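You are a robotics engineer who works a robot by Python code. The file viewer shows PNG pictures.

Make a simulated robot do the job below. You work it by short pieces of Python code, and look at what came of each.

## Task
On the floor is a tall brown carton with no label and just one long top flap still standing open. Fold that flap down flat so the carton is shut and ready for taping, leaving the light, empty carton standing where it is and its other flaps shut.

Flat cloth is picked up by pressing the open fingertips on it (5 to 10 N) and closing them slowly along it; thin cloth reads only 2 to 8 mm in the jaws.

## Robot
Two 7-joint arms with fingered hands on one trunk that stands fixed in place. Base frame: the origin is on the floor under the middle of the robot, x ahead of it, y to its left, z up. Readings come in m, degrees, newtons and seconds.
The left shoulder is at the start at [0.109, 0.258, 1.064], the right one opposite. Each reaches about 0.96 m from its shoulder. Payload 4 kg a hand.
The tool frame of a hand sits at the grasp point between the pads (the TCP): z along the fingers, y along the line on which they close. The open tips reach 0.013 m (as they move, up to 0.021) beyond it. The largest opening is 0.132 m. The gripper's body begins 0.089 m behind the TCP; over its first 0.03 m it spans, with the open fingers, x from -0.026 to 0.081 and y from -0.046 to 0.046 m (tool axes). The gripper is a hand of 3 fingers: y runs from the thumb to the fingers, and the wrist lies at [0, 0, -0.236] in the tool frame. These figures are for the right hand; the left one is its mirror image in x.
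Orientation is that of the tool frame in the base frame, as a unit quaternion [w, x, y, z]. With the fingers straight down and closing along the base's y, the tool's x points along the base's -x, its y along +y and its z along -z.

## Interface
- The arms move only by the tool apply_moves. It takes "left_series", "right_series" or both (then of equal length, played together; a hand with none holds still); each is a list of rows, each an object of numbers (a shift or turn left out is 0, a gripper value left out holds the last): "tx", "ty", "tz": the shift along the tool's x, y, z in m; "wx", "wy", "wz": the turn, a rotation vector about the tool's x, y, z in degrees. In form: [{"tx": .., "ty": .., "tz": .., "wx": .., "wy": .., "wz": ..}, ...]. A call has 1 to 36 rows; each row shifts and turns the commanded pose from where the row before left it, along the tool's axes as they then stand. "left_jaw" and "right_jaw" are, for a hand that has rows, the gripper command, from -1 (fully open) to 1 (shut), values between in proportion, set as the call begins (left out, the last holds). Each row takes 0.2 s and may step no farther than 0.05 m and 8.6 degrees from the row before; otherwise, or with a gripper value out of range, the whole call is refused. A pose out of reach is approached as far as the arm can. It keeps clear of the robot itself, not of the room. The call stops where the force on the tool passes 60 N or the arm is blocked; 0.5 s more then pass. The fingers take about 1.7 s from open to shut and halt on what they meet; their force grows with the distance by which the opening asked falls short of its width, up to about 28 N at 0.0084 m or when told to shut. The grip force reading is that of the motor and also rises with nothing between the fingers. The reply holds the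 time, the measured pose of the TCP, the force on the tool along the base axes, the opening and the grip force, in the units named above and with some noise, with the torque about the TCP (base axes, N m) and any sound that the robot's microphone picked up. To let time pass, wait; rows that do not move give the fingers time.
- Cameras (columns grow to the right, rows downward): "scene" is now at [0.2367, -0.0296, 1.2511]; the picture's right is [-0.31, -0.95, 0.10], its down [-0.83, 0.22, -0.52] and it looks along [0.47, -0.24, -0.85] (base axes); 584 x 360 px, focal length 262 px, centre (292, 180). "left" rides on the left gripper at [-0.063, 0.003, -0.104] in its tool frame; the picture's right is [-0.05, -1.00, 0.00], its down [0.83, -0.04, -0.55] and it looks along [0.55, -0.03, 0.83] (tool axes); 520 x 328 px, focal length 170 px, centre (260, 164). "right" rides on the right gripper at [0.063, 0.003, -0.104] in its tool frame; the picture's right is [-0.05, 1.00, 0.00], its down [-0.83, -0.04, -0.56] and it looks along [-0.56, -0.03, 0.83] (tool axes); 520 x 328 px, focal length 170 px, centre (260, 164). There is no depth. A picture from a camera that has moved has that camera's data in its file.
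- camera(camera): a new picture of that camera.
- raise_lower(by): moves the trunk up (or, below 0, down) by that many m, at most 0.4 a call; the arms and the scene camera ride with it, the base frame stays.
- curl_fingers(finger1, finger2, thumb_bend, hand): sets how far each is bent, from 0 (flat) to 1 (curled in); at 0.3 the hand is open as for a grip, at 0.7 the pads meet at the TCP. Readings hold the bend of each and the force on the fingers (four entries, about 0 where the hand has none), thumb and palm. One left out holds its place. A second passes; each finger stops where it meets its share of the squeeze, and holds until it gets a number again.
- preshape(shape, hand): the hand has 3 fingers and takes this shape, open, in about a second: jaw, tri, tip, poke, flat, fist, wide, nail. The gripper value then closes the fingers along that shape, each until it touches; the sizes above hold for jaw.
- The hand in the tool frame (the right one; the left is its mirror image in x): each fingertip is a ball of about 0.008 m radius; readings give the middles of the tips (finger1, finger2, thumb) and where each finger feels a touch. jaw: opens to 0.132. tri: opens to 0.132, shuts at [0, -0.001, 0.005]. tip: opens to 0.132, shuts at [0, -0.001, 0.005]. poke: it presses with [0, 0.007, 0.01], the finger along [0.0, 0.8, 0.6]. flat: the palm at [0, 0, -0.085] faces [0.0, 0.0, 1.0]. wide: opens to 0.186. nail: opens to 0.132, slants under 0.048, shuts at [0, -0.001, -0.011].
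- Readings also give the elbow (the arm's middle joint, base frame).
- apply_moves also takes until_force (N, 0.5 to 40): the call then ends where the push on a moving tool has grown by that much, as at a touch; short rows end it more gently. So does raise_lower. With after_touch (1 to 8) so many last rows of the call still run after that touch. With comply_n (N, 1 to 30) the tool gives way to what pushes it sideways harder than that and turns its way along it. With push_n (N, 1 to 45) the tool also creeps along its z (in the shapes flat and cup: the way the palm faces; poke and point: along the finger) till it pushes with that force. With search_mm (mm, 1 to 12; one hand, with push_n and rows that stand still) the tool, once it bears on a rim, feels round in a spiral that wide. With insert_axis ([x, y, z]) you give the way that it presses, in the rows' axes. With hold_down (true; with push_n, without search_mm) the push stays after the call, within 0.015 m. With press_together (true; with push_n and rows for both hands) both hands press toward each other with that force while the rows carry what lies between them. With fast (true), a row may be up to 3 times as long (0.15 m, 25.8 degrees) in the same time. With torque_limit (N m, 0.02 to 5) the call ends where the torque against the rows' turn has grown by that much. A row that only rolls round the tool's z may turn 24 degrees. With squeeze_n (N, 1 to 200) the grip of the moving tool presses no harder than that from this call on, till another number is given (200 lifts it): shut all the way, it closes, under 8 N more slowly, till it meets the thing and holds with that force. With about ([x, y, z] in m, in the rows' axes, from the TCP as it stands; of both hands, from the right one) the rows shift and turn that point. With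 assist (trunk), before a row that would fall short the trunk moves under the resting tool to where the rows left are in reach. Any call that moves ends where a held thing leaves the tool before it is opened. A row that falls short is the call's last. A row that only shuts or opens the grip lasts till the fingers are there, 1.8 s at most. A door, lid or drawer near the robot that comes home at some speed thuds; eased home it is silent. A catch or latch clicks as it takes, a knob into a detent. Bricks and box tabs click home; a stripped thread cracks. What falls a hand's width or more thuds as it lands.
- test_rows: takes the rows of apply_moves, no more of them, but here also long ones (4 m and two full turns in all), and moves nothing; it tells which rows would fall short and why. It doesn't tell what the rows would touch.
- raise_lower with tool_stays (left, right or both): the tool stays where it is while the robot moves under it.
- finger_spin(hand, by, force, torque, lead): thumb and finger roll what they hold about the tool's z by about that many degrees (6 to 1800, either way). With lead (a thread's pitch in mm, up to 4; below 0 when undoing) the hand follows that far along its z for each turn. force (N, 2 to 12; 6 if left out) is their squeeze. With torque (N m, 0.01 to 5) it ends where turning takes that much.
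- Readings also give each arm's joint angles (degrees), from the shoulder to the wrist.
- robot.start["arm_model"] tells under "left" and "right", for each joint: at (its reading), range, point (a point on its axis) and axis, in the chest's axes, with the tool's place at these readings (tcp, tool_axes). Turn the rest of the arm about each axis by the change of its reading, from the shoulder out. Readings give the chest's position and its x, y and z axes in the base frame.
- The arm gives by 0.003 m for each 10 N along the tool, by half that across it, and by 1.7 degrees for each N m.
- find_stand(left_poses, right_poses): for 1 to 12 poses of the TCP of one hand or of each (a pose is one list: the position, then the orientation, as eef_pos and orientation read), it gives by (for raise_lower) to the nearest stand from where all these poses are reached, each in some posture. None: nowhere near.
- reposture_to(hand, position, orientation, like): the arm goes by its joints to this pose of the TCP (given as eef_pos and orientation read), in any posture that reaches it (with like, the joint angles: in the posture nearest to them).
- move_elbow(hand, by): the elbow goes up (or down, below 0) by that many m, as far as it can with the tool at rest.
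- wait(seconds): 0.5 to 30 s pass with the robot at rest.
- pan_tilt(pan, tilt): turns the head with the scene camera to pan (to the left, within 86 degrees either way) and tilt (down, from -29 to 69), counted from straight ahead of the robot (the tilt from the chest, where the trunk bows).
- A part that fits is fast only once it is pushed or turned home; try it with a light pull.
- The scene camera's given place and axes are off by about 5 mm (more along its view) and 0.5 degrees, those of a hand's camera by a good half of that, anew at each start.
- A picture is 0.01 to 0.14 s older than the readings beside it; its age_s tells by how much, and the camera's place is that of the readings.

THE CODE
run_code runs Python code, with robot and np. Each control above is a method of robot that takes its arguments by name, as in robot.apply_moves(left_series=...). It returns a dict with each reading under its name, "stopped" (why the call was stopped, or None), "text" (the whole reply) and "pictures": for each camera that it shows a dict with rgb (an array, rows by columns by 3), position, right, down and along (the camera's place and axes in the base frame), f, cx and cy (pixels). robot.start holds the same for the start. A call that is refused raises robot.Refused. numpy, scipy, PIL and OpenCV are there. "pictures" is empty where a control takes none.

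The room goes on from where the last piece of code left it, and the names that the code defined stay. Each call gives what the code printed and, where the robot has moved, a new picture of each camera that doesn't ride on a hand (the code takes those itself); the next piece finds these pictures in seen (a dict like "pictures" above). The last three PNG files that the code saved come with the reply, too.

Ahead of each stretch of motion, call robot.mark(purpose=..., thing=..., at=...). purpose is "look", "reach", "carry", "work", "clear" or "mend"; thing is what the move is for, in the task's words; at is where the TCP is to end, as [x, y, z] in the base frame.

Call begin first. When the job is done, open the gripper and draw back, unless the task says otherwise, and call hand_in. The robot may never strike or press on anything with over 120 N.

Request:
begin()

```text
The code runs in /workdir/runs/start0.
time: 0.0
left_eef_pos: [0.4892, -0.0019, 0.3972]
left_orientation: [-0.001, 0.001, 1.0, 0.0]
left_ft_force: [0.0, 0.0, 0.5]
left_ft_torque: [-0.03, -0.03, -0.02]
left_grip_width: 0.1317
left_grasp_force: 0.1
left_shape: jaw
left_bend: [0.3, 0.3, 0.3]
left_finger forces: [0.2, 0.0, 0.1, 0.0, 0.0, 0.0]
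left_fingertips: [[-0.0124, 0.0747, 0.0047], [0.0125, 0.0742, 0.0048], [0.0, -0.0754, 0.0039]]
left_joint angles: [26.7, -5.3, -45.1, 68.9, 2.8, -79.1, 134.8]
left_elbow: [0.1836, 0.2034, 0.7374]
right_eef_pos: [0.2724, -0.3111, 0.3592]
right_orientation: [-0.001, 0.0, 1.0, 0.001]
right_ft_force: [-0.5, 0.2, 0.2]
right_ft_torque: [0.0, 0.02, 0.01]
right_grip_width: 0.1317
right_grasp_force: 0.2
right_shape: jaw
right_bend: [0.3, 0.3, 0.3]
right_finger forces: [0.0, 0.0, 0.0, 0.0, 0.0, 0.0]
right_fingertips: [[0.0114, 0.0735, 0.0046], [-0.0116, 0.074, 0.0045], [-0.0006, -0.0747, 0.0037]]
right_joint angles: [-16.7, 28.5, -22.4, 105.0, 9.7, -62.6, -59.7]
right_elbow: [-0.0408, -0.4104, 0.7935]
trunk travel left (down, up): [-0.116, 0.346]
chest position: [0.075, -0.0016, 1.0737]
chest axes: [[0.9531, 0.0004, -0.3026], [0.0, 1.0, 0.0013], [0.3026, -0.0012, 0.9531]]
head pan, tilt: [-18.9, 41.8]
at 0 s; pictures: scene
```

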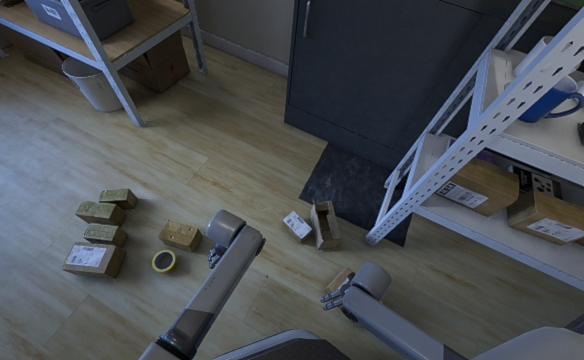

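```python
from PIL import Image
import json
print(robot.start.keys())
print(robot.start['arm_model'])
def save(p,name,scale=2,box=None):
    im=Image.fromarray(p['rgb'])
    if box: im=im.crop(box)
    im=im.resize((int(im.width*scale),int(im.height*scale)),Image.BICUBIC); im.save(name)
S0=robot.camera(camera='scene')['pictures']['scene']
L0=robot.camera(camera='left')['pictures']['left']
R0=robot.camera(camera='right')['pictures']['right']
for p in (S0,L0,R0): print({k:v for k,v in p.items() if k!='rgb'})
save(S0,'s.png',8,(260,180,400,320))
save(L0,'l.png',2.5);save(R0,'r.png',2.5)
```

```text
dict_keys(['stopped', 'text', 'time', 'left_eef_pos', 'left_orientation', 'left_ft_force', 'left_ft_torque', 'left_grip_width', 'left_grasp_force', 'left_shape', 'left_bend', 'left_finger forces', 'left_fingertips', 'left_joint angles', 'left_elbow', 'right_eef_pos', 'right_orientation', 'right_ft_force', 'right_ft_torque', 'right_grip_width', 'right_grasp_force', 'right_shape', 'right_bend', 'right_finger forces', 'right_fingertips', 'right_joint angles', 'right_elbow', 'trunk travel left (down, up)', 'chest position', 'chest axes', 'head pan, tilt', 'pictures', 'arm_model'])
{'left': {'at': [26.7, -5.35, -45.1, 68.89, 2.8, -79.13, 134.75], 'range': [[-66.0, 170.0], [-23.0, 147.0], [-147.0, 147.0], [2.0, 144.0], [-164.0, 164.0], [-115.0, 115.0], [-172.0, 172.0]], 'point': [[0.0366, 0.186, -0.0001], [0.0366, 0.2595, -0.0002], [0.0825, 0.2499, -0.0906], [0.2084, 0.2052, -0.2898], [0.3008, 0.128, -0.3162], [0.5271, -0.0009, -0.2938], [0.5439, -0.0009, -0.3462]], 'axis': [[-0.0004, -1.0, 0.0012], [0.892, 0.0002, 0.4521], [-0.4501, 0.0945, 0.888], [-0.6618, -0.7029, -0.2607], [-0.7214, 0.6917, -0.0337], [-0.671, -0.7102, -0.2133], [-0.3044, 0.0016, 0.9525]], 'slides': [False, False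, False, False, False, False, False], 'tcp': [0.5991, -0.0012, -0.5189], 'tool_axes': [[-0.9525, 0.0, -0.3044], [0.0005, 1.0, -0.0015], [0.3044, -0.0016, -0.9525]]}, 'right': {'at': [-16.72, 28.47, -22.43, 105.01, 9.66, -62.63, -59.75], 'range': [[-66.0, 170.0], [-23.0, 147.0], [-147.0, 147.0], [2.0, 144.0], [-164.0, 164.0], [-115.0, 115.0], [-172.0, 172.0]], 'point': [[0.0364, -0.1833, 0.0004], [0.0364, -0.2568, 0.0005], [0.0109, -0.3055, -0.0853], [-0.0224, -0.4085, -0.2993], [0.0806, -0.3671, -0.353], [0.3323, -0.3102, -0.3948], [0.3491, -0.3103, -0.4472]], 'axis': [[-0.0004, -1.0, 0.0012], [-0.9586, 0.0007, 0.2848], [-0.2505, -0.4776, -0.8421], [0.4909, -0.8124, 0.3148], [0.8709, 0.4468, -0.2049], [0.4796, -0.8638, 0.1547], [0.3045, -0.0015, -0.9525]], 'slides': [False, False, False, False, False, False, False], 'tcp': [0.4043, -0.3105, -0.6199], 'tool_axes': [[-0.9525, -0.0001, -0.3045], [0.0004, 1.0, -0.0015], [0.3045, -0.0015, -0.9525]]}}
{'position': array([ 0.2367, -0.0296,  1.2511]), 'right': array([-0.3093, -0.946 ,  0.097 ]), 'down': array([-0.8262,  0.2168, -0.52  ]), 'along': array([ 0.4709, -0.2409, -0.8486]), 'f': 262.3, 'cx': 292.0, 'cy': 180.0, 'age_s': 0.046}
{'position': array([0.5518, 0.0022, 0.501 ]), 'right': array([ 5.330e-02, -9.986e-01, -4.000e-04]), 'down': array([-0.8303, -0.0445,  0.5556]), 'along': array([-0.5548, -0.0293, -0.8314]), 'f': 169.5, 'cx': 260.0, 'cy': 164.0, 'age_s': 0.042}
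{'position': array([ 0.2107, -0.3077,  0.4635]), 'right': array([5.320e-02, 9.986e-01, 9.000e-04]), 'down': array([ 0.8309, -0.0447,  0.5547]), 'along': array([ 0.5539, -0.0287, -0.832 ]), 'f': 169.5, 'cx': 260.0, 'cy': 164.0, 'age_s': 0.033}
at 0 s; pictures: s.png, l.png, r.png
```

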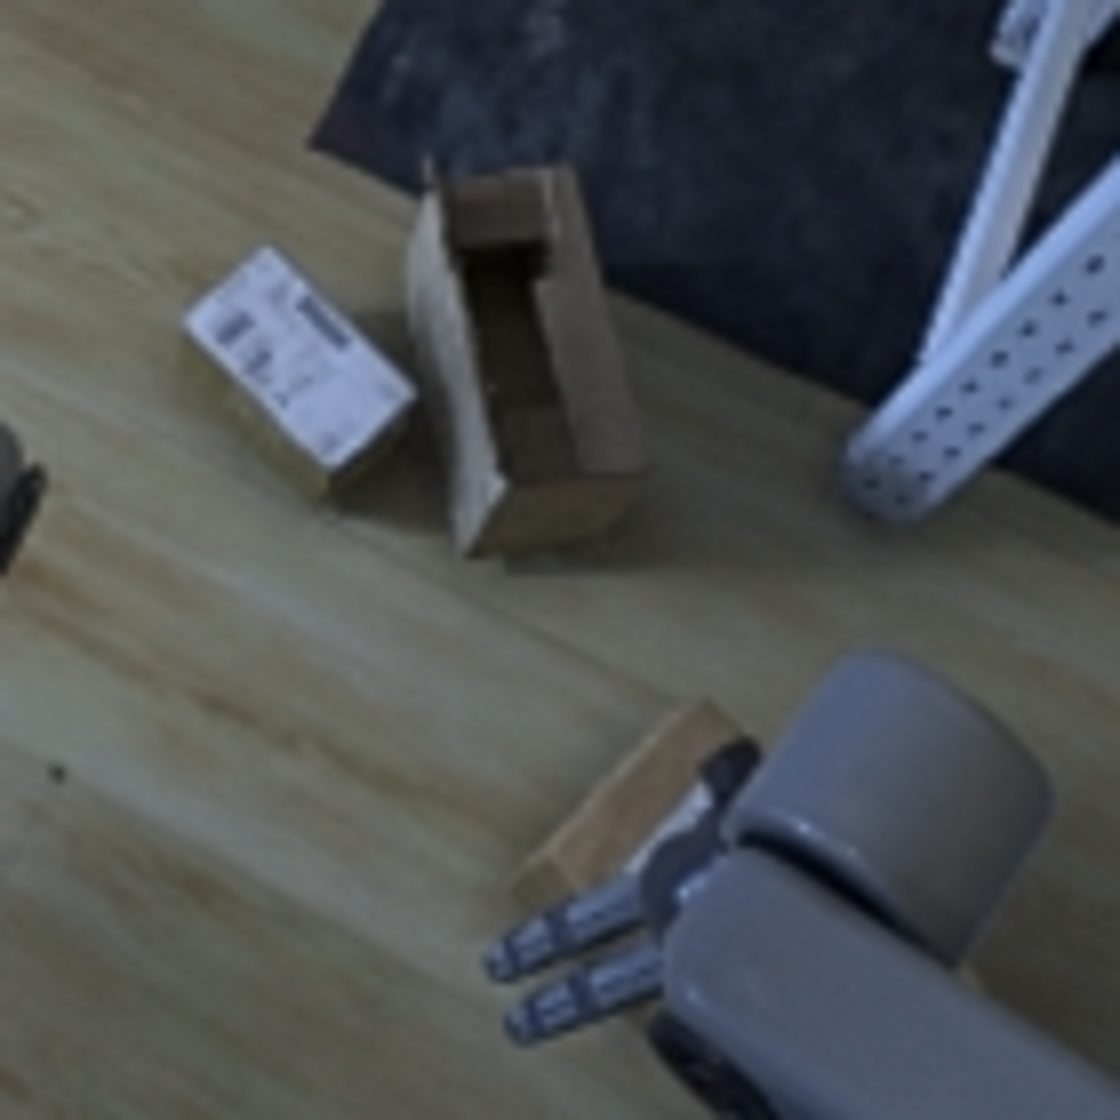

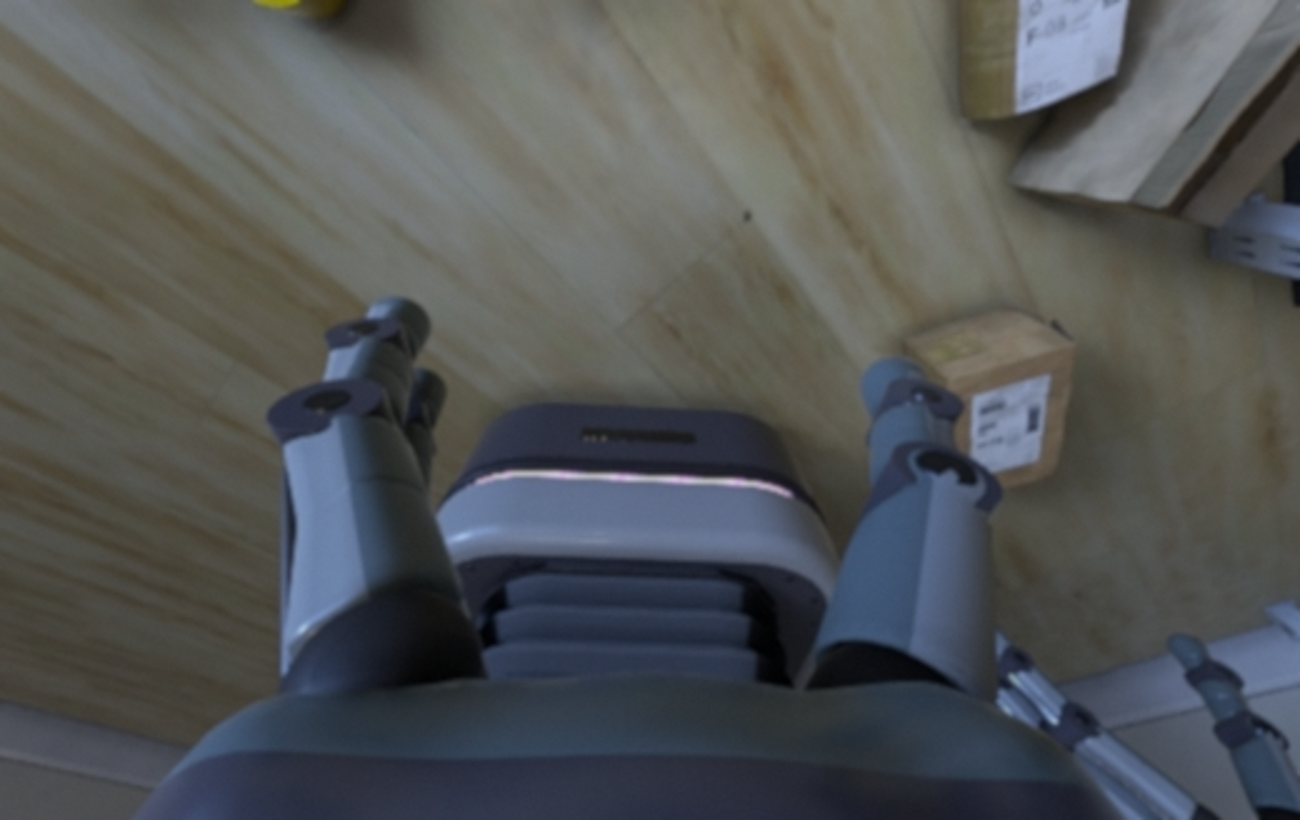

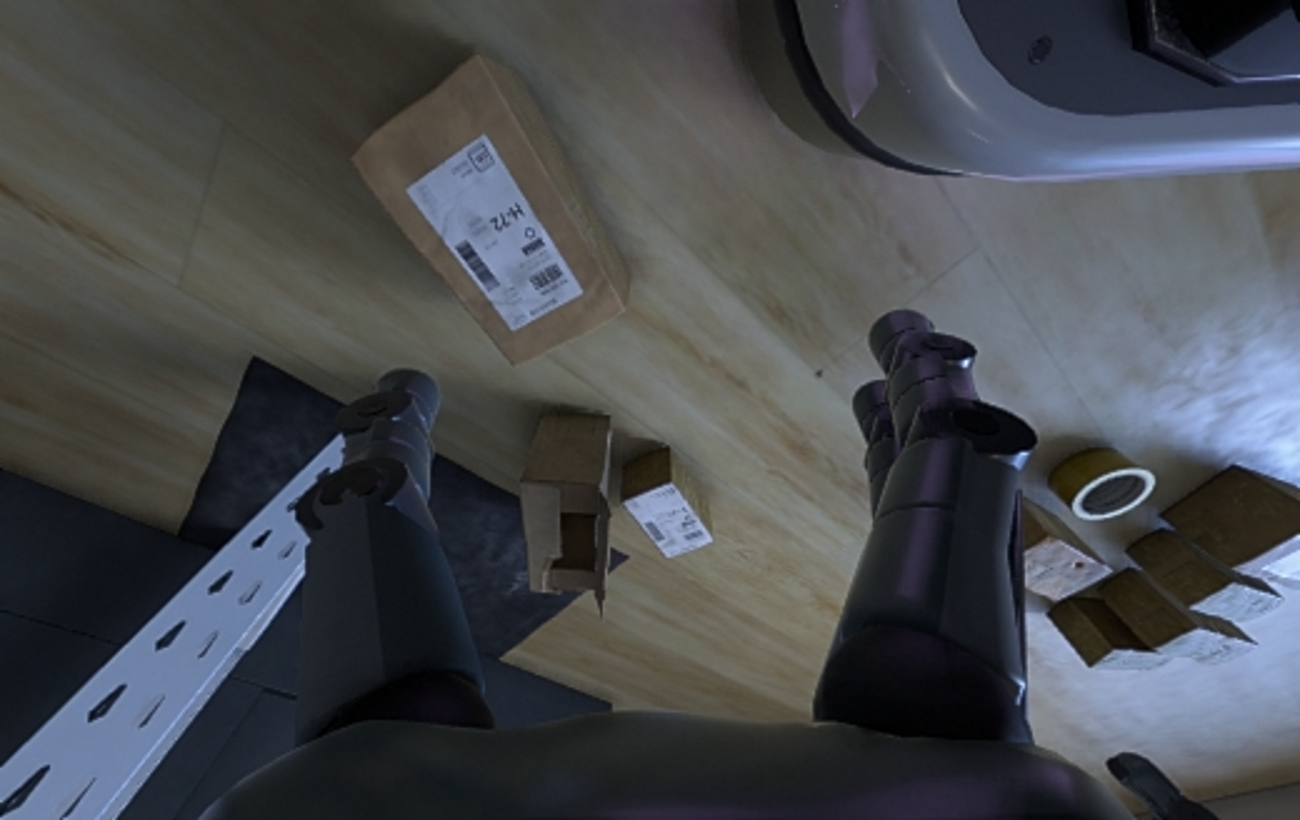

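```python
def avg(cam,n=6):
    ps=[robot.camera(camera=cam)['pictures'][cam] for i in range(n)]
    p=dict(ps[-1]); p['rgb']=np.mean([q['rgb'].astype(float) for q in ps],0).astype(np.uint8); return p
def save(p,name,scale=2,box=None,gamma=1.0):
    a=(255*(p['rgb']/255.)**gamma).astype(np.uint8)
    im=Image.fromarray(a)
    if box: im=im.crop(box)
    im=im.resize((int(im.width*scale),int(im.height*scale)),Image.BICUBIC); im.save(name)
S0=avg('scene');L0=avg('left');R0=avg('right')
save(S0,'s.png',16,(295,190,355,260),0.6)
save(R0,'r.png',12,(190,155,270,255),0.6)
save(L0,'l.png',8,(380,0,520,120),0.7)
```

```text
at 0 s; pictures: s.png, r.png, l.png
```

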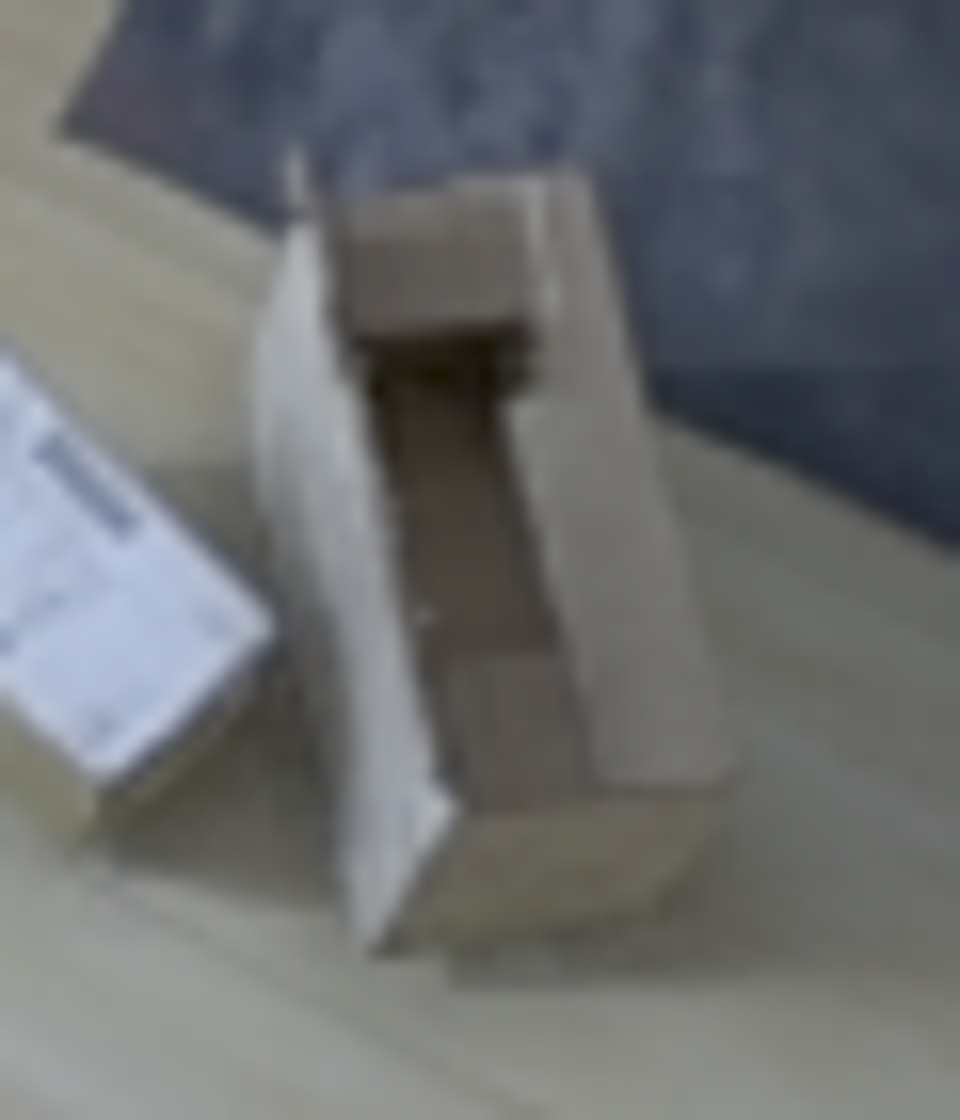

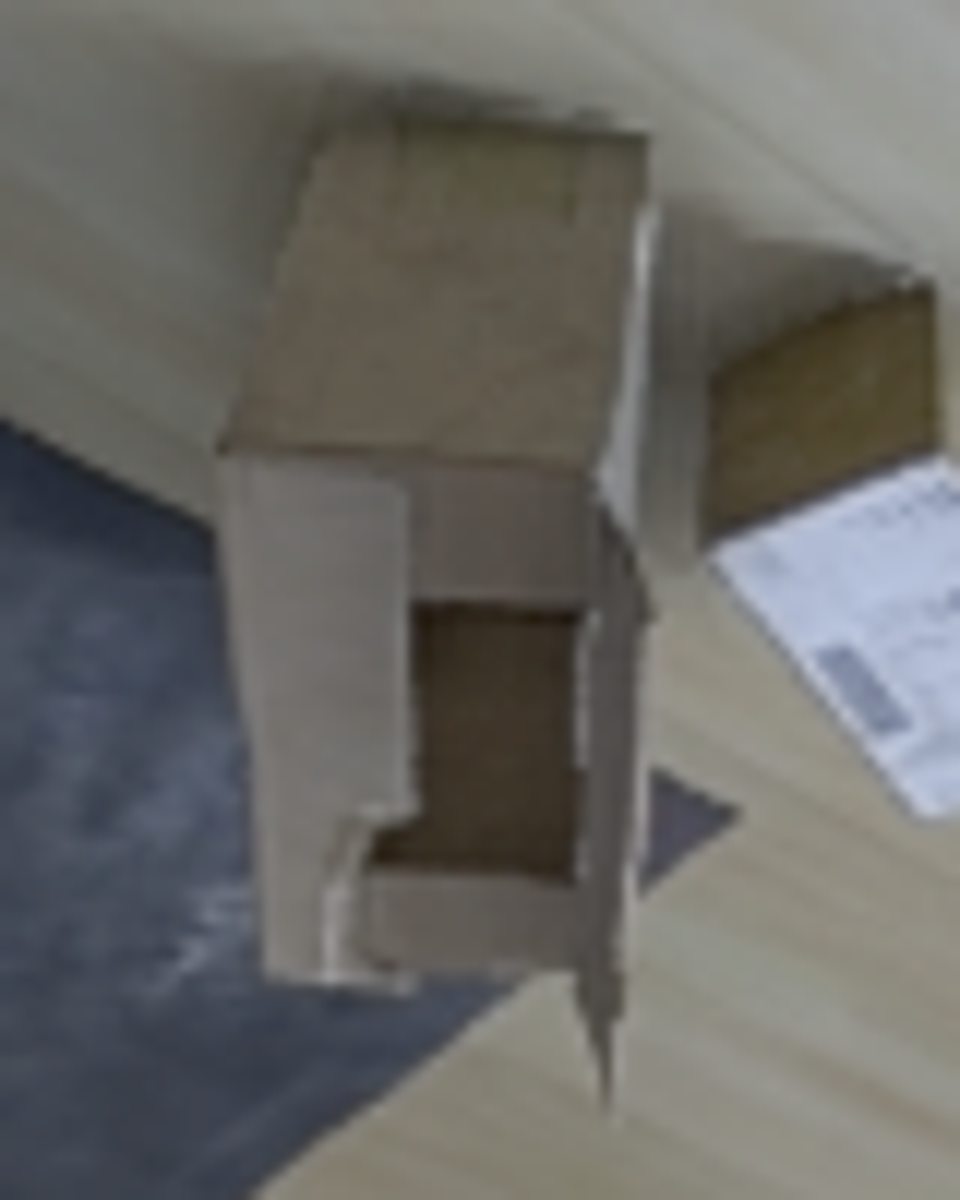

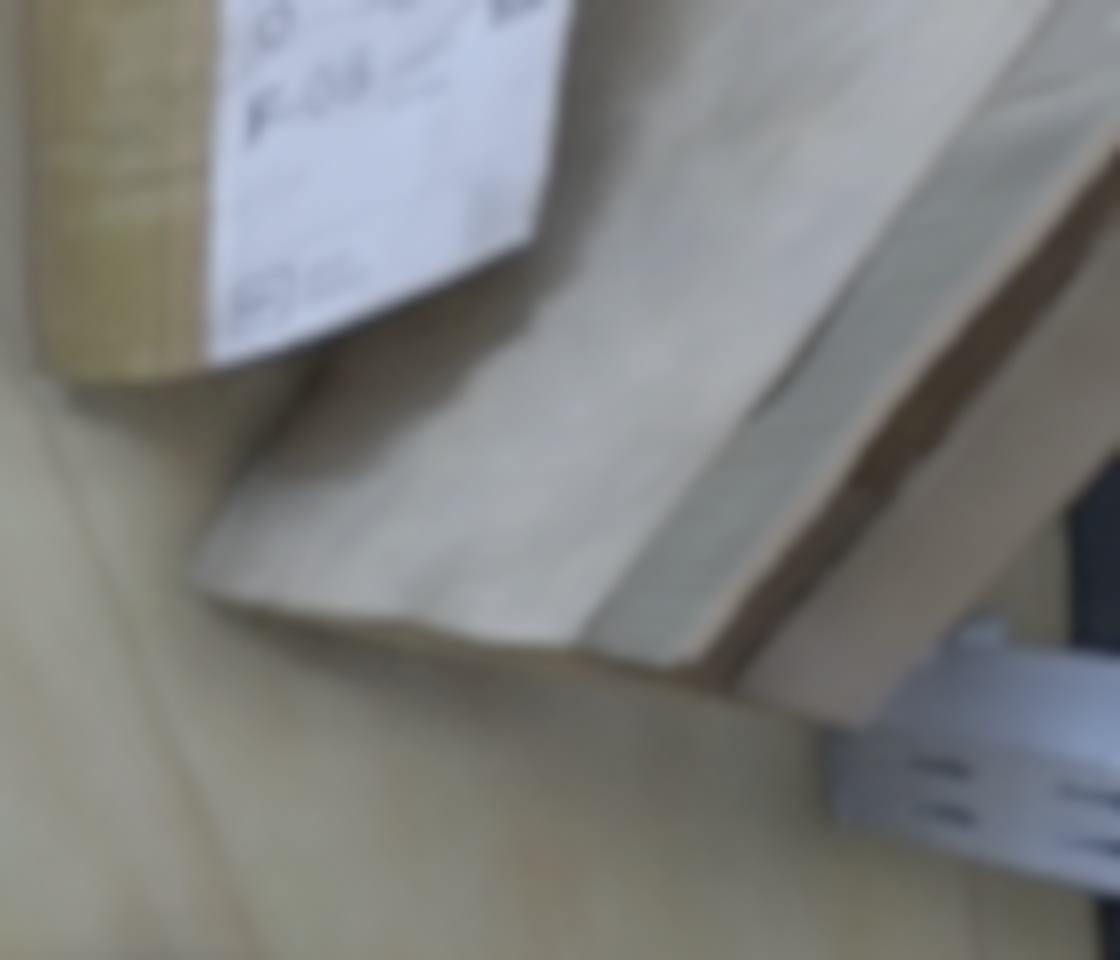

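```python
def ray(p,u,v):
    d=p['along']+p['right']*(u-p['cx'])/p['f']+p['down']*(v-p['cy'])/p['f']
    return np.array(p['position']),d/np.linalg.norm(d)
def tri(*obs):
    A=np.zeros((3,3));b=np.zeros(3);rs=[ray(*o) for o in obs]
    for o,d in rs:
        M=np.eye(3)-np.outer(d,d);A+=M;b+=M@o
    x=np.linalg.solve(A,b)
    return x.round(4),[round(float(np.linalg.norm(np.cross(x-o,d))),4) for o,d in rs]
def onz(p,u,v,z=0):
    o,d=ray(p,u,v);return (o+d*(z-o[2])/d[2]).round(4)
def proj(p,x):
    d=np.array(x)-p['position'];z=d@p['along']
    return np.array([p['cx']+p['f']*(d@p['right'])/z,p['cy']+p['f']*(d@p['down'])/z])
s=lambda x,y:(S0,295+x/16,190+y/16)
r=lambda x,y:(R0,190+x/12,155+y/12)
l=lambda x,y:(L0,380+x/8,y/8)
pts={'near left bottom':[s(370,955),r(648,135),l(190,580)],
'near right bottom':[s(660,910),r(322,135)],
'near right top':[s(735,785),r(220,450),l(860,725)],
'near left top':[s(455,810),r(597,470),l(580,645)],
'flap near tip':[s(440,785),r(650,610),l(680,665)],
'far right top':[s(585,172),r(268,975)],
'far left top':[s(325,210),r(577,970)],
'flap far tip':[s(293,145),r(606,1115)],
'shut flap near inner':[s(595,785),r(408,485),l(740,690)],
'shut flap notch':[s(500,402),r(418,812)],
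'small box c1':[s(275,628),r(708,550),l(533,240)],
'small box c2':[s(105,785),r(940,455),l(210,365)],
}
for k,v in pts.items(): print(k,*tri(*v))
print(onz(*s(370,955)),onz(*r(648,135)),onz(*l(190,580)))
print('post foot',onz(S0,372,243))
```

```text
near left bottom [ 0.5231 -0.38   -0.0015] [0.0065, 0.0039, 0.0033]
near right bottom [ 0.4986 -0.46    0.0346] [0.0046, 0.0046]
near right top [ 0.5079 -0.4603  0.1357] [0.0049, 0.0033, 0.0023]
near left top [ 0.5223 -0.3806  0.1329] [0.0046, 0.0031, 0.002]
flap near tip [ 0.5217 -0.3658  0.173 ] [0.0063, 0.004, 0.0035]
far right top [ 0.6903 -0.4883  0.1447] [0.0043, 0.0043]
far left top [ 0.7007 -0.4084  0.1399] [0.0047, 0.0047]
flap far tip [ 0.7086 -0.3964  0.1752] [0.0029, 0.0029]
shut flap near inner [ 0.5159 -0.4194  0.1408] [0.0041, 0.0029, 0.0024]
shut flap notch [ 0.6279 -0.4368  0.1429] [0.003, 0.003]
small box c1 [ 0.6043 -0.366   0.0776] [0.0055, 0.0032, 0.0031]
small box c2 [ 0.575  -0.3024  0.0747] [0.0057, 0.0032, 0.0038]
[ 0.5192 -0.3849 -0.    ] [ 0.5254 -0.3771  0.    ] [ 0.5246 -0.3751  0.    ]
post foot [ 0.4728 -0.6623  0.    ]
at 0 s; pictures: none, as the robot has not moved
```

```python
from scipy.spatial.transform import Rotation as Rot
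def q2R(q): return Rot.from_quat([q[1],q[2],q[3],q[0]]).as_matrix()
def R2q(R):
    q=Rot.from_matrix(R).as_quat(); return [float(q[3]),float(q[0]),float(q[1]),float(q[2])]
st=robot.start
Rr=q2R(st['right_orientation']);pr=np.array(st['right_eef_pos'])
def on_toolx(u,v,x):
    o,d=ray(R0,u,v);o=Rr.T@(o-pr);d=Rr.T@d
    return (o+d*(x-o[0])/d[0]).round(4)
for n,(u,v),x in [('th tip',(410,392),0),('th j3',(375,410),0.011),('th j2',(358,488),0.013),('f tip',(900,335),0.012),('f j3',(935,348),0.021),('f j2',(985,425),0.023),('f base',(915,690),0.022),('th base',(420,715),0.012)]:
    print(n,on_toolx(u/2.5,v/2.5,x))
for t in st['right_fingertips']: print(proj(R0,pr+Rr@np.array(t))*2.5)
yaw=np.radians(-8.8)
def ori(roll,pitch,yaw=yaw):
    # roll: fingers side higher; pitch: z tilts forward
    B=np.array([[-1,0,0],[0,1,0],[0,0,-1.]])
    return Rot.from_euler('z',yaw).as_matrix()@Rot.from_euler('x',roll,degrees=True).as_matrix()@Rot.from_euler('y',-pitch,degrees=True).as_matrix()@B
for roll in (0,15):
  for pitch in (0,20,40,60):
    print(roll,pitch,ori(roll,pitch)[:,2].round(2),robot.find_stand(right_poses=[[0.60,-0.425,0.14]+R2q(ori(roll,pitch))])['text'][:200])
for ro,pi in ((0,0),(-40,20),(-50,30)):
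    print('left',robot.find_stand(left_poses=[[0.55,-0.37,0.16]+R2q(ori(ro,pi))])['text'][:200])
save(S0,'s.png',2.5,None,0.7)
save(R0,'r.png',5,(80,110,440,300),0.5)
```

```text
th tip [ 0.     -0.0714  0.0037]
th j3 [ 0.011  -0.0627 -0.0231]
th j2 [ 0.013  -0.0493 -0.0512]
f tip [0.012  0.0679 0.0013]
f j3 [ 0.021   0.06   -0.0247]
f j2 [ 0.023   0.0506 -0.0538]
f base [ 0.022   0.0234 -0.0879]
th base [ 0.012  -0.0232 -0.0851]
[914.46586451 331.08582578]
[894.12815428 401.65312287]
[399.99430841 394.14494171]
0 0 [ 0.  0. -1.] by: None
0 20 [ 0.34 -0.05 -0.94] by: -0.1
0 40 [ 0.64 -0.1  -0.77] by: -0.1
0 60 [ 0.86 -0.13 -0.5 ] by: None
15 0 [ 0.04  0.26 -0.97] by: None
15 20 [ 0.38  0.19 -0.91] by: None
15 40 [ 0.67  0.1  -0.74] by: None
15 60 [ 0.88 -0.   -0.48] by: None
left by: None
left by: None
left by: None
at 0 s; pictures: scene, s.png, r.png
```

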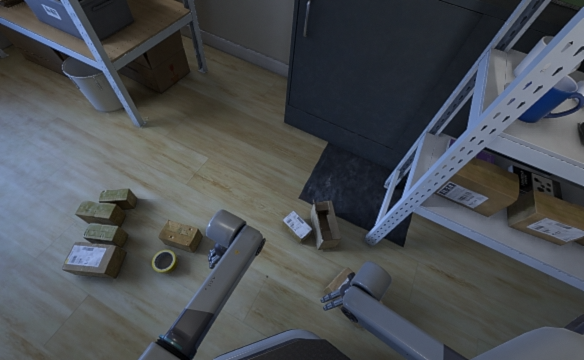

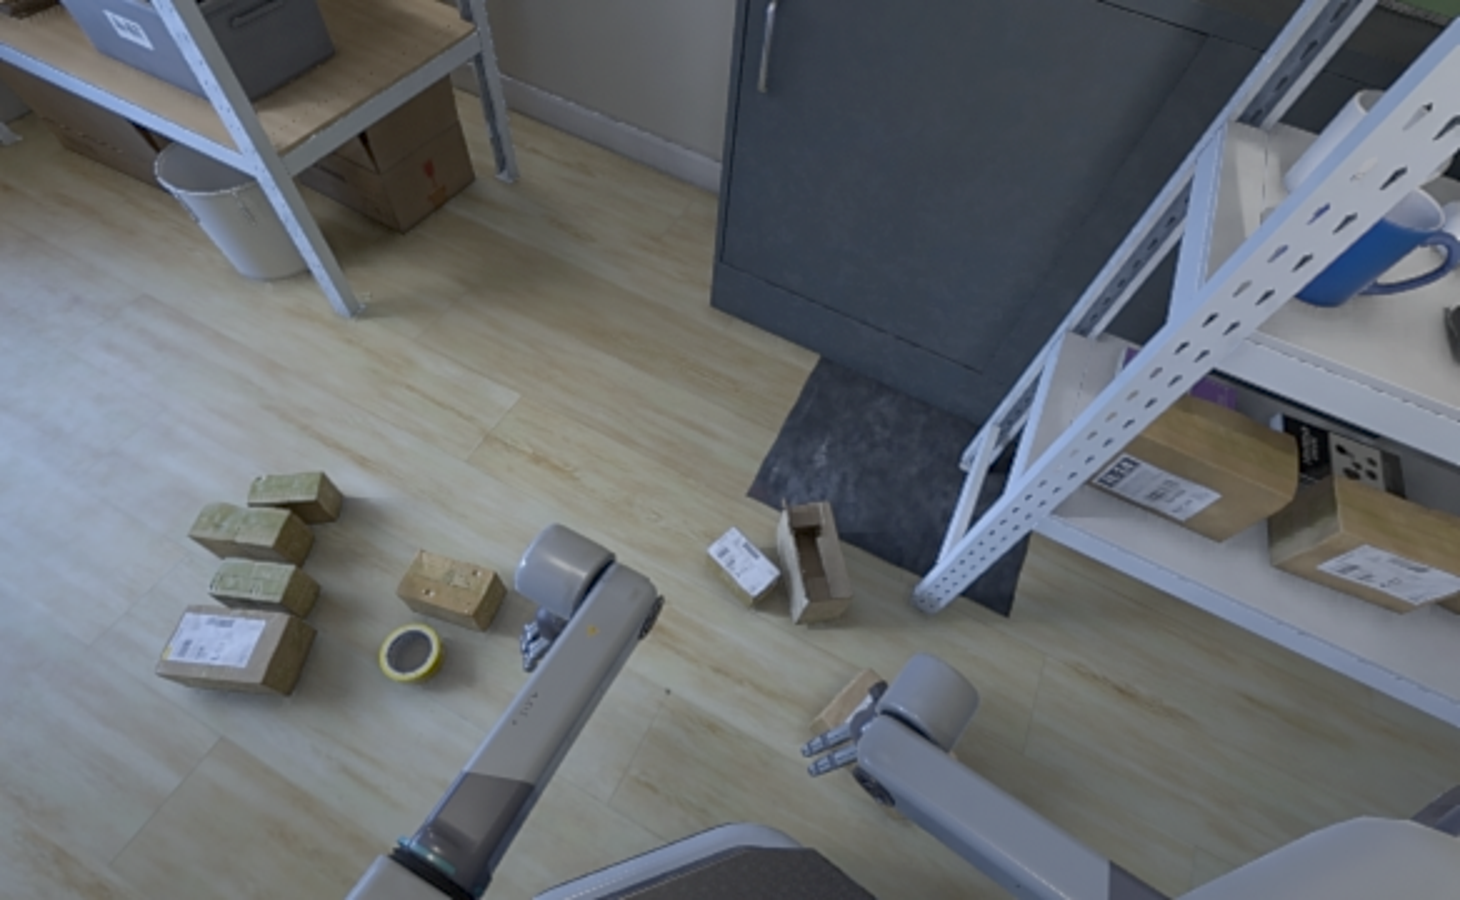

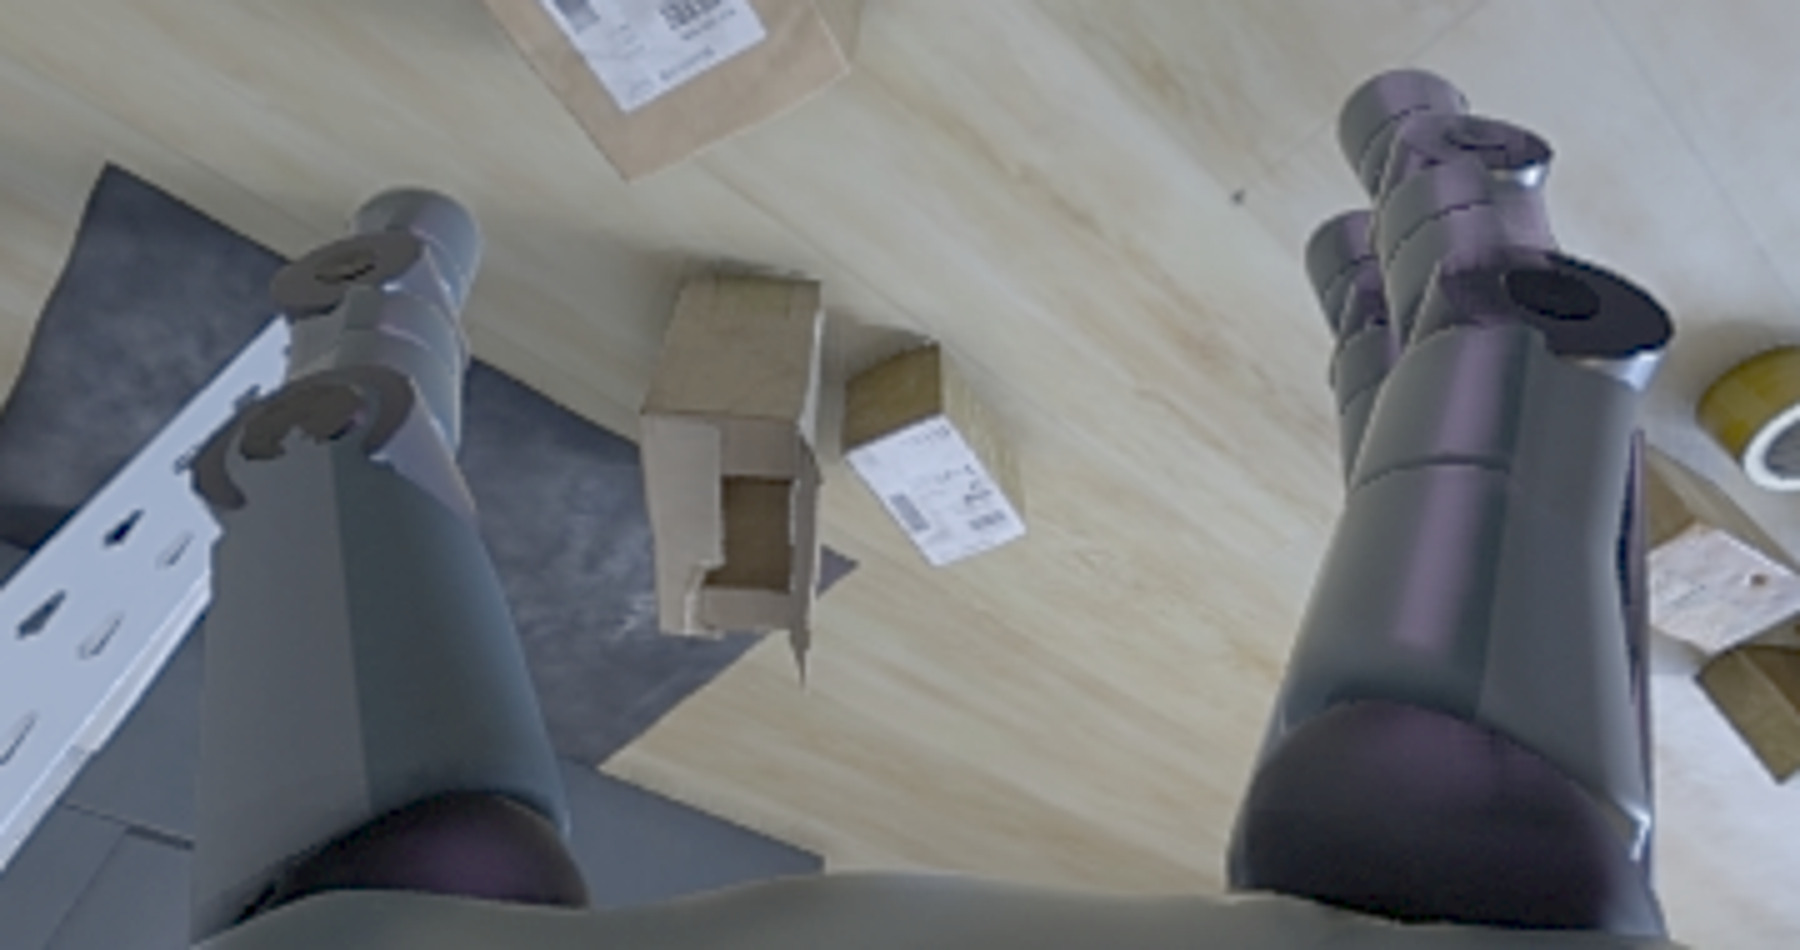

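```python
import time
t=time.time()
for pos in ([0.56,-0.42,0.145],[0.60,-0.425,0.145]):
  print(pos)
  for roll in (-20,-10,0,8,15,22):
    print(roll,[ (pitch,robot.find_stand(right_poses=[pos+R2q(ori(roll,pitch))]).get('by')) for pitch in (10,20,30,40,50)])
print(time.time()-t)
def rows_to(p0,R0_,p1,R1,n):
    rv=Rot.from_matrix(R0_.T@R1).as_rotvec()/n
    rows=[];R=R0_.copy();d=(np.array(p1)-p0)/n
    for i in range(n):
        t=R.T@d;w=np.degrees(rv)
        rows.append(dict(tx=t[0],ty=t[1],tz=t[2],wx=w[0],wy=w[1],wz=w[2]));R=R@Rot.from_rotvec(rv).as_matrix()
    return [{k:float(v) for k,v in r.items()} for r in rows]
print(robot.test_rows(right_series=rows_to(pr,Rr,[0.58,-0.42,0.14],ori(10,30),10))['text'])
```

```text
[0.56, -0.42, 0.145]
-20 [(10, -0.1), (20, -0.1), (30, -0.1), (40, -0.1), (50, -0.1)]
-10 [(10, -0.1), (20, -0.1), (30, -0.1), (40, -0.1), (50, -0.1)]
0 [(10, -0.1), (20, -0.1), (30, -0.1), (40, -0.1), (50, -0.1)]
8 [(10, -0.1), (20, -0.1), (30, -0.1), (40, -0.1), (50, -0.1)]
15 [(10, None), (20, -0.1), (30, -0.1), (40, -0.1), (50, None)]
22 [(10, None), (20, None), (30, -0.1), (40, None), (50, None)]
[0.6, -0.425, 0.145]
-20 [(10, None), (20, -0.1), (30, -0.1), (40, -0.1), (50, None)]
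-10 [(10, None), (20, -0.1), (30, -0.1), (40, -0.1), (50, None)]
0 [(10, None), (20, -0.1), (30, -0.1), (40, -0.1), (50, None)]
8 [(10, None), (20, None), (30, -0.1), (40, -0.1), (50, None)]
15 [(10, None), (20, None), (30, None), (40, None), (50, None)]
22 [(10, None), (20, None), (30, None), (40, None), (50, None)]
3.7386844158172607
right hand would fall short: row 8, 9, 10 (row 8: the arm is stretched; short by 0.028 m and 2.0 degrees; the last pose is in reach with the trunk moved by -0.1 m; with assist the robot looks for a place from which the rows are in reach)
right fingertips at the last pose, as now bent (base frame): [[0.584, -0.345, 0.145], [0.604, -0.351, 0.157], [0.571, -0.493, 0.126]]
at 0 s; pictures: scene
```

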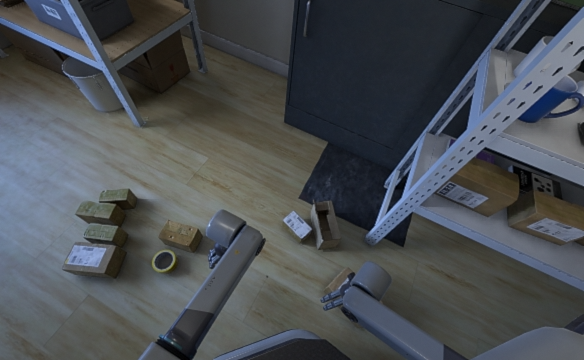

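```python
for z in (0,0.3,0.6,0.9,1.1): print(z,proj(S0,[0.473,-0.662,z]).round(0)*2.5)
print('H72 box',tri((R0,513/2.5,363/2.5),(L0,1075/2.5,345/2.5)))
robot.mark(purpose='reach',thing='open long flap of the carton',at=[0.54,-0.415,0.225])
o=robot.raise_lower(by=-0.116)
print(o['text'])
def pose(o): return np.array(o['right_eef_pos']),q2R(o['right_orientation'])
p,R=pose(o)
for ro in (12,17,22):
  for x in (0.56,0.575,0.59,0.605):
    print(ro,x,robot.test_rows(right_series=rows_to(p,R,[x,-0.42,0.14],ori(ro,30),8))['text'][:110].replace('\n',' '))
```

```text
0 [930.  607.5]
0.3 [995. 550.]
0.6 [1100.  455.]
0.9 [1302.5  275. ]
1.1 [1585.   25.]
H72 box (array([ 0.3894, -0.4465,  0.1012]), [0.0019, 0.0019])
time: 2.0
left_eef_pos: [0.4886, -0.002, 0.2819]
left_orientation: [0.001, -0.002, 1.0, 0.001]
left_ft_force: [0.1, 0.3, -0.4]
left_ft_torque: [0.0, -0.01, 0.01]
left_grip_width: 0.1317
left_grasp_force: 0.0
left_shape: jaw
left_bend: [0.3, 0.3, 0.3]
left_finger forces: [0.1, 0.1, 0.1, 0.0, 0.0, 0.0]
left_fingertips: [[-0.0124, 0.0747, 0.0047], [0.0125, 0.0742, 0.0048], [0.0, -0.0754, 0.0039]]
left_joint angles: [28.1, -2.9, -45.4, 87.1, -4.2, -87.1, 135.6]
left_elbow: [0.1822, 0.2212, 0.5692]
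right_eef_pos: [0.2735, -0.3118, 0.2443]
right_orientation: [0.0, -0.001, 1.0, -0.001]
right_ft_force: [-0.8, -0.8, -0.2]
right_ft_torque: [0.02, -0.02, 0.02]
right_grip_width: 0.1317
right_grasp_force: 0.1
right_shape: jaw
right_bend: [0.3, 0.3, 0.3]
right_finger forces: [0.0, 0.0, 0.1, 0.0, 0.0, 0.1]
right_fingertips: [[0.0114, 0.0735, 0.0046], [-0.0116, 0.074, 0.0045], [-0.0006, -0.0747, 0.0037]]
right_joint angles: [-13.0, 45.1, -29.9, 116.7, 6.4, -57.7, -41.3]
right_elbow: [0.0246, -0.4874, 0.7113]
trunk travel left (down, up): [0.0, 0.462]
chest position: [0.1455, -0.0021, 0.9268]
chest axes: [[0.8569, 0.0007, -0.5155], [0.0, 1.0, 0.0014], [0.5155, -0.0012, 0.8569]]
head pan, tilt: [-18.9, 41.8]
12 0.56 every row is in reach right fingertips at the last pose, as now bent (base frame): [[0.563, -0.345, 0.146], [0
12 0.575 every row is in reach right fingertips at the last pose, as now bent (base frame): [[0.577, -0.345, 0.146], [0
12 0.59 every row is in reach right fingertips at the last pose, as now bent (base frame): [[0.592, -0.345, 0.146], [0
12 0.605 every row is in reach right fingertips at the last pose, as now bent (base frame): [[0.607, -0.345, 0.146], [0
17 0.56 every row is in reach right fingertips at the last pose, as now bent (base frame): [[0.562, -0.346, 0.152], [0
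17 0.575 every row is in reach right fingertips at the last pose, as now bent (base frame): [[0.577, -0.345, 0.152], [0
17 0.59 every row is in reach right fingertips at the last pose, as now bent (base frame): [[0.592, -0.346, 0.152], [0
17 0.605 every row is in reach right fingertips at the last pose, as now bent (base frame): [[0.607, -0.346, 0.152], [0
22 0.56 every row is in reach right fingertips at the last pose, as now bent (base frame): [[0.562, -0.347, 0.159], [0
22 0.575 every row is in reach right fingertips at the last pose, as now bent (base frame): [[0.577, -0.347, 0.159], [0
22 0.59 every row is in reach right fingertips at the last pose, as now bent (base frame): [[0.592, -0.347, 0.159], [0
22 0.605 every row is in reach right fingertips at the last pose, as now bent (base frame): [[0.607, -0.347, 0.159], [0
at 2 s; pictures: scene
```

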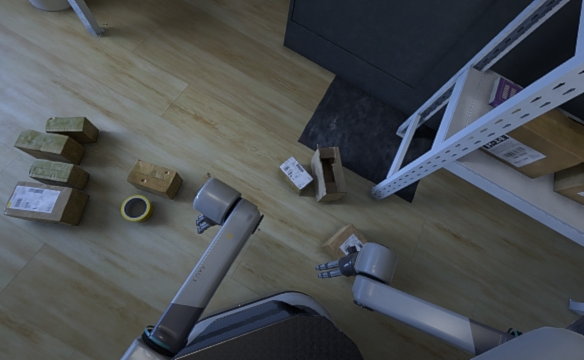

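```python
S1=avg('scene');R1=avg('right')
print(onz(S0,1040/2.5,520/2.5,0.42),onz(S0,1460/2.5,720/2.5,0.42))
for ro in (22,26,30):
  for x in (0.59,0.605,0.62):
    print(ro,x,robot.test_rows(right_series=rows_to(p,R,[x,-0.425,0.135],ori(ro,30),8))['text'][:110].replace('\n',' '))
save(S1,'s.png',14,(290,135,360,215),0.6)
save(R1,'r.png',10,(180,190,280,300),0.6)
save(R1,'r2.png',2,None,0.6)
```

```text
[ 0.4657 -0.6735  0.42  ] [ 0.0508 -1.0784  0.42  ]
22 0.59 every row is in reach right fingertips at the last pose, as now bent (base frame): [[0.592, -0.352, 0.154], [0
22 0.605 every row is in reach right fingertips at the last pose, as now bent (base frame): [[0.607, -0.352, 0.154], [0
22 0.62 every row is in reach right fingertips at the last pose, as now bent (base frame): [[0.622, -0.352, 0.154], [0
26 0.59 every row is in reach right fingertips at the last pose, as now bent (base frame): [[0.592, -0.353, 0.159], [0
26 0.605 every row is in reach right fingertips at the last pose, as now bent (base frame): [[0.607, -0.353, 0.159], [0
26 0.62 every row is in reach right fingertips at the last pose, as now bent (base frame): [[0.622, -0.354, 0.159], [0
30 0.59 every row is in reach right fingertips at the last pose, as now bent (base frame): [[0.592, -0.355, 0.164], [0
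30 0.605 every row is in reach right fingertips at the last pose, as now bent (base frame): [[0.607, -0.355, 0.164], [0
30 0.62 every row is in reach right fingertips at the last pose, as now bent (base frame): [[0.622, -0.355, 0.164], [0
at 2 s; pictures: scene, s.png, r.png, r2.png
```

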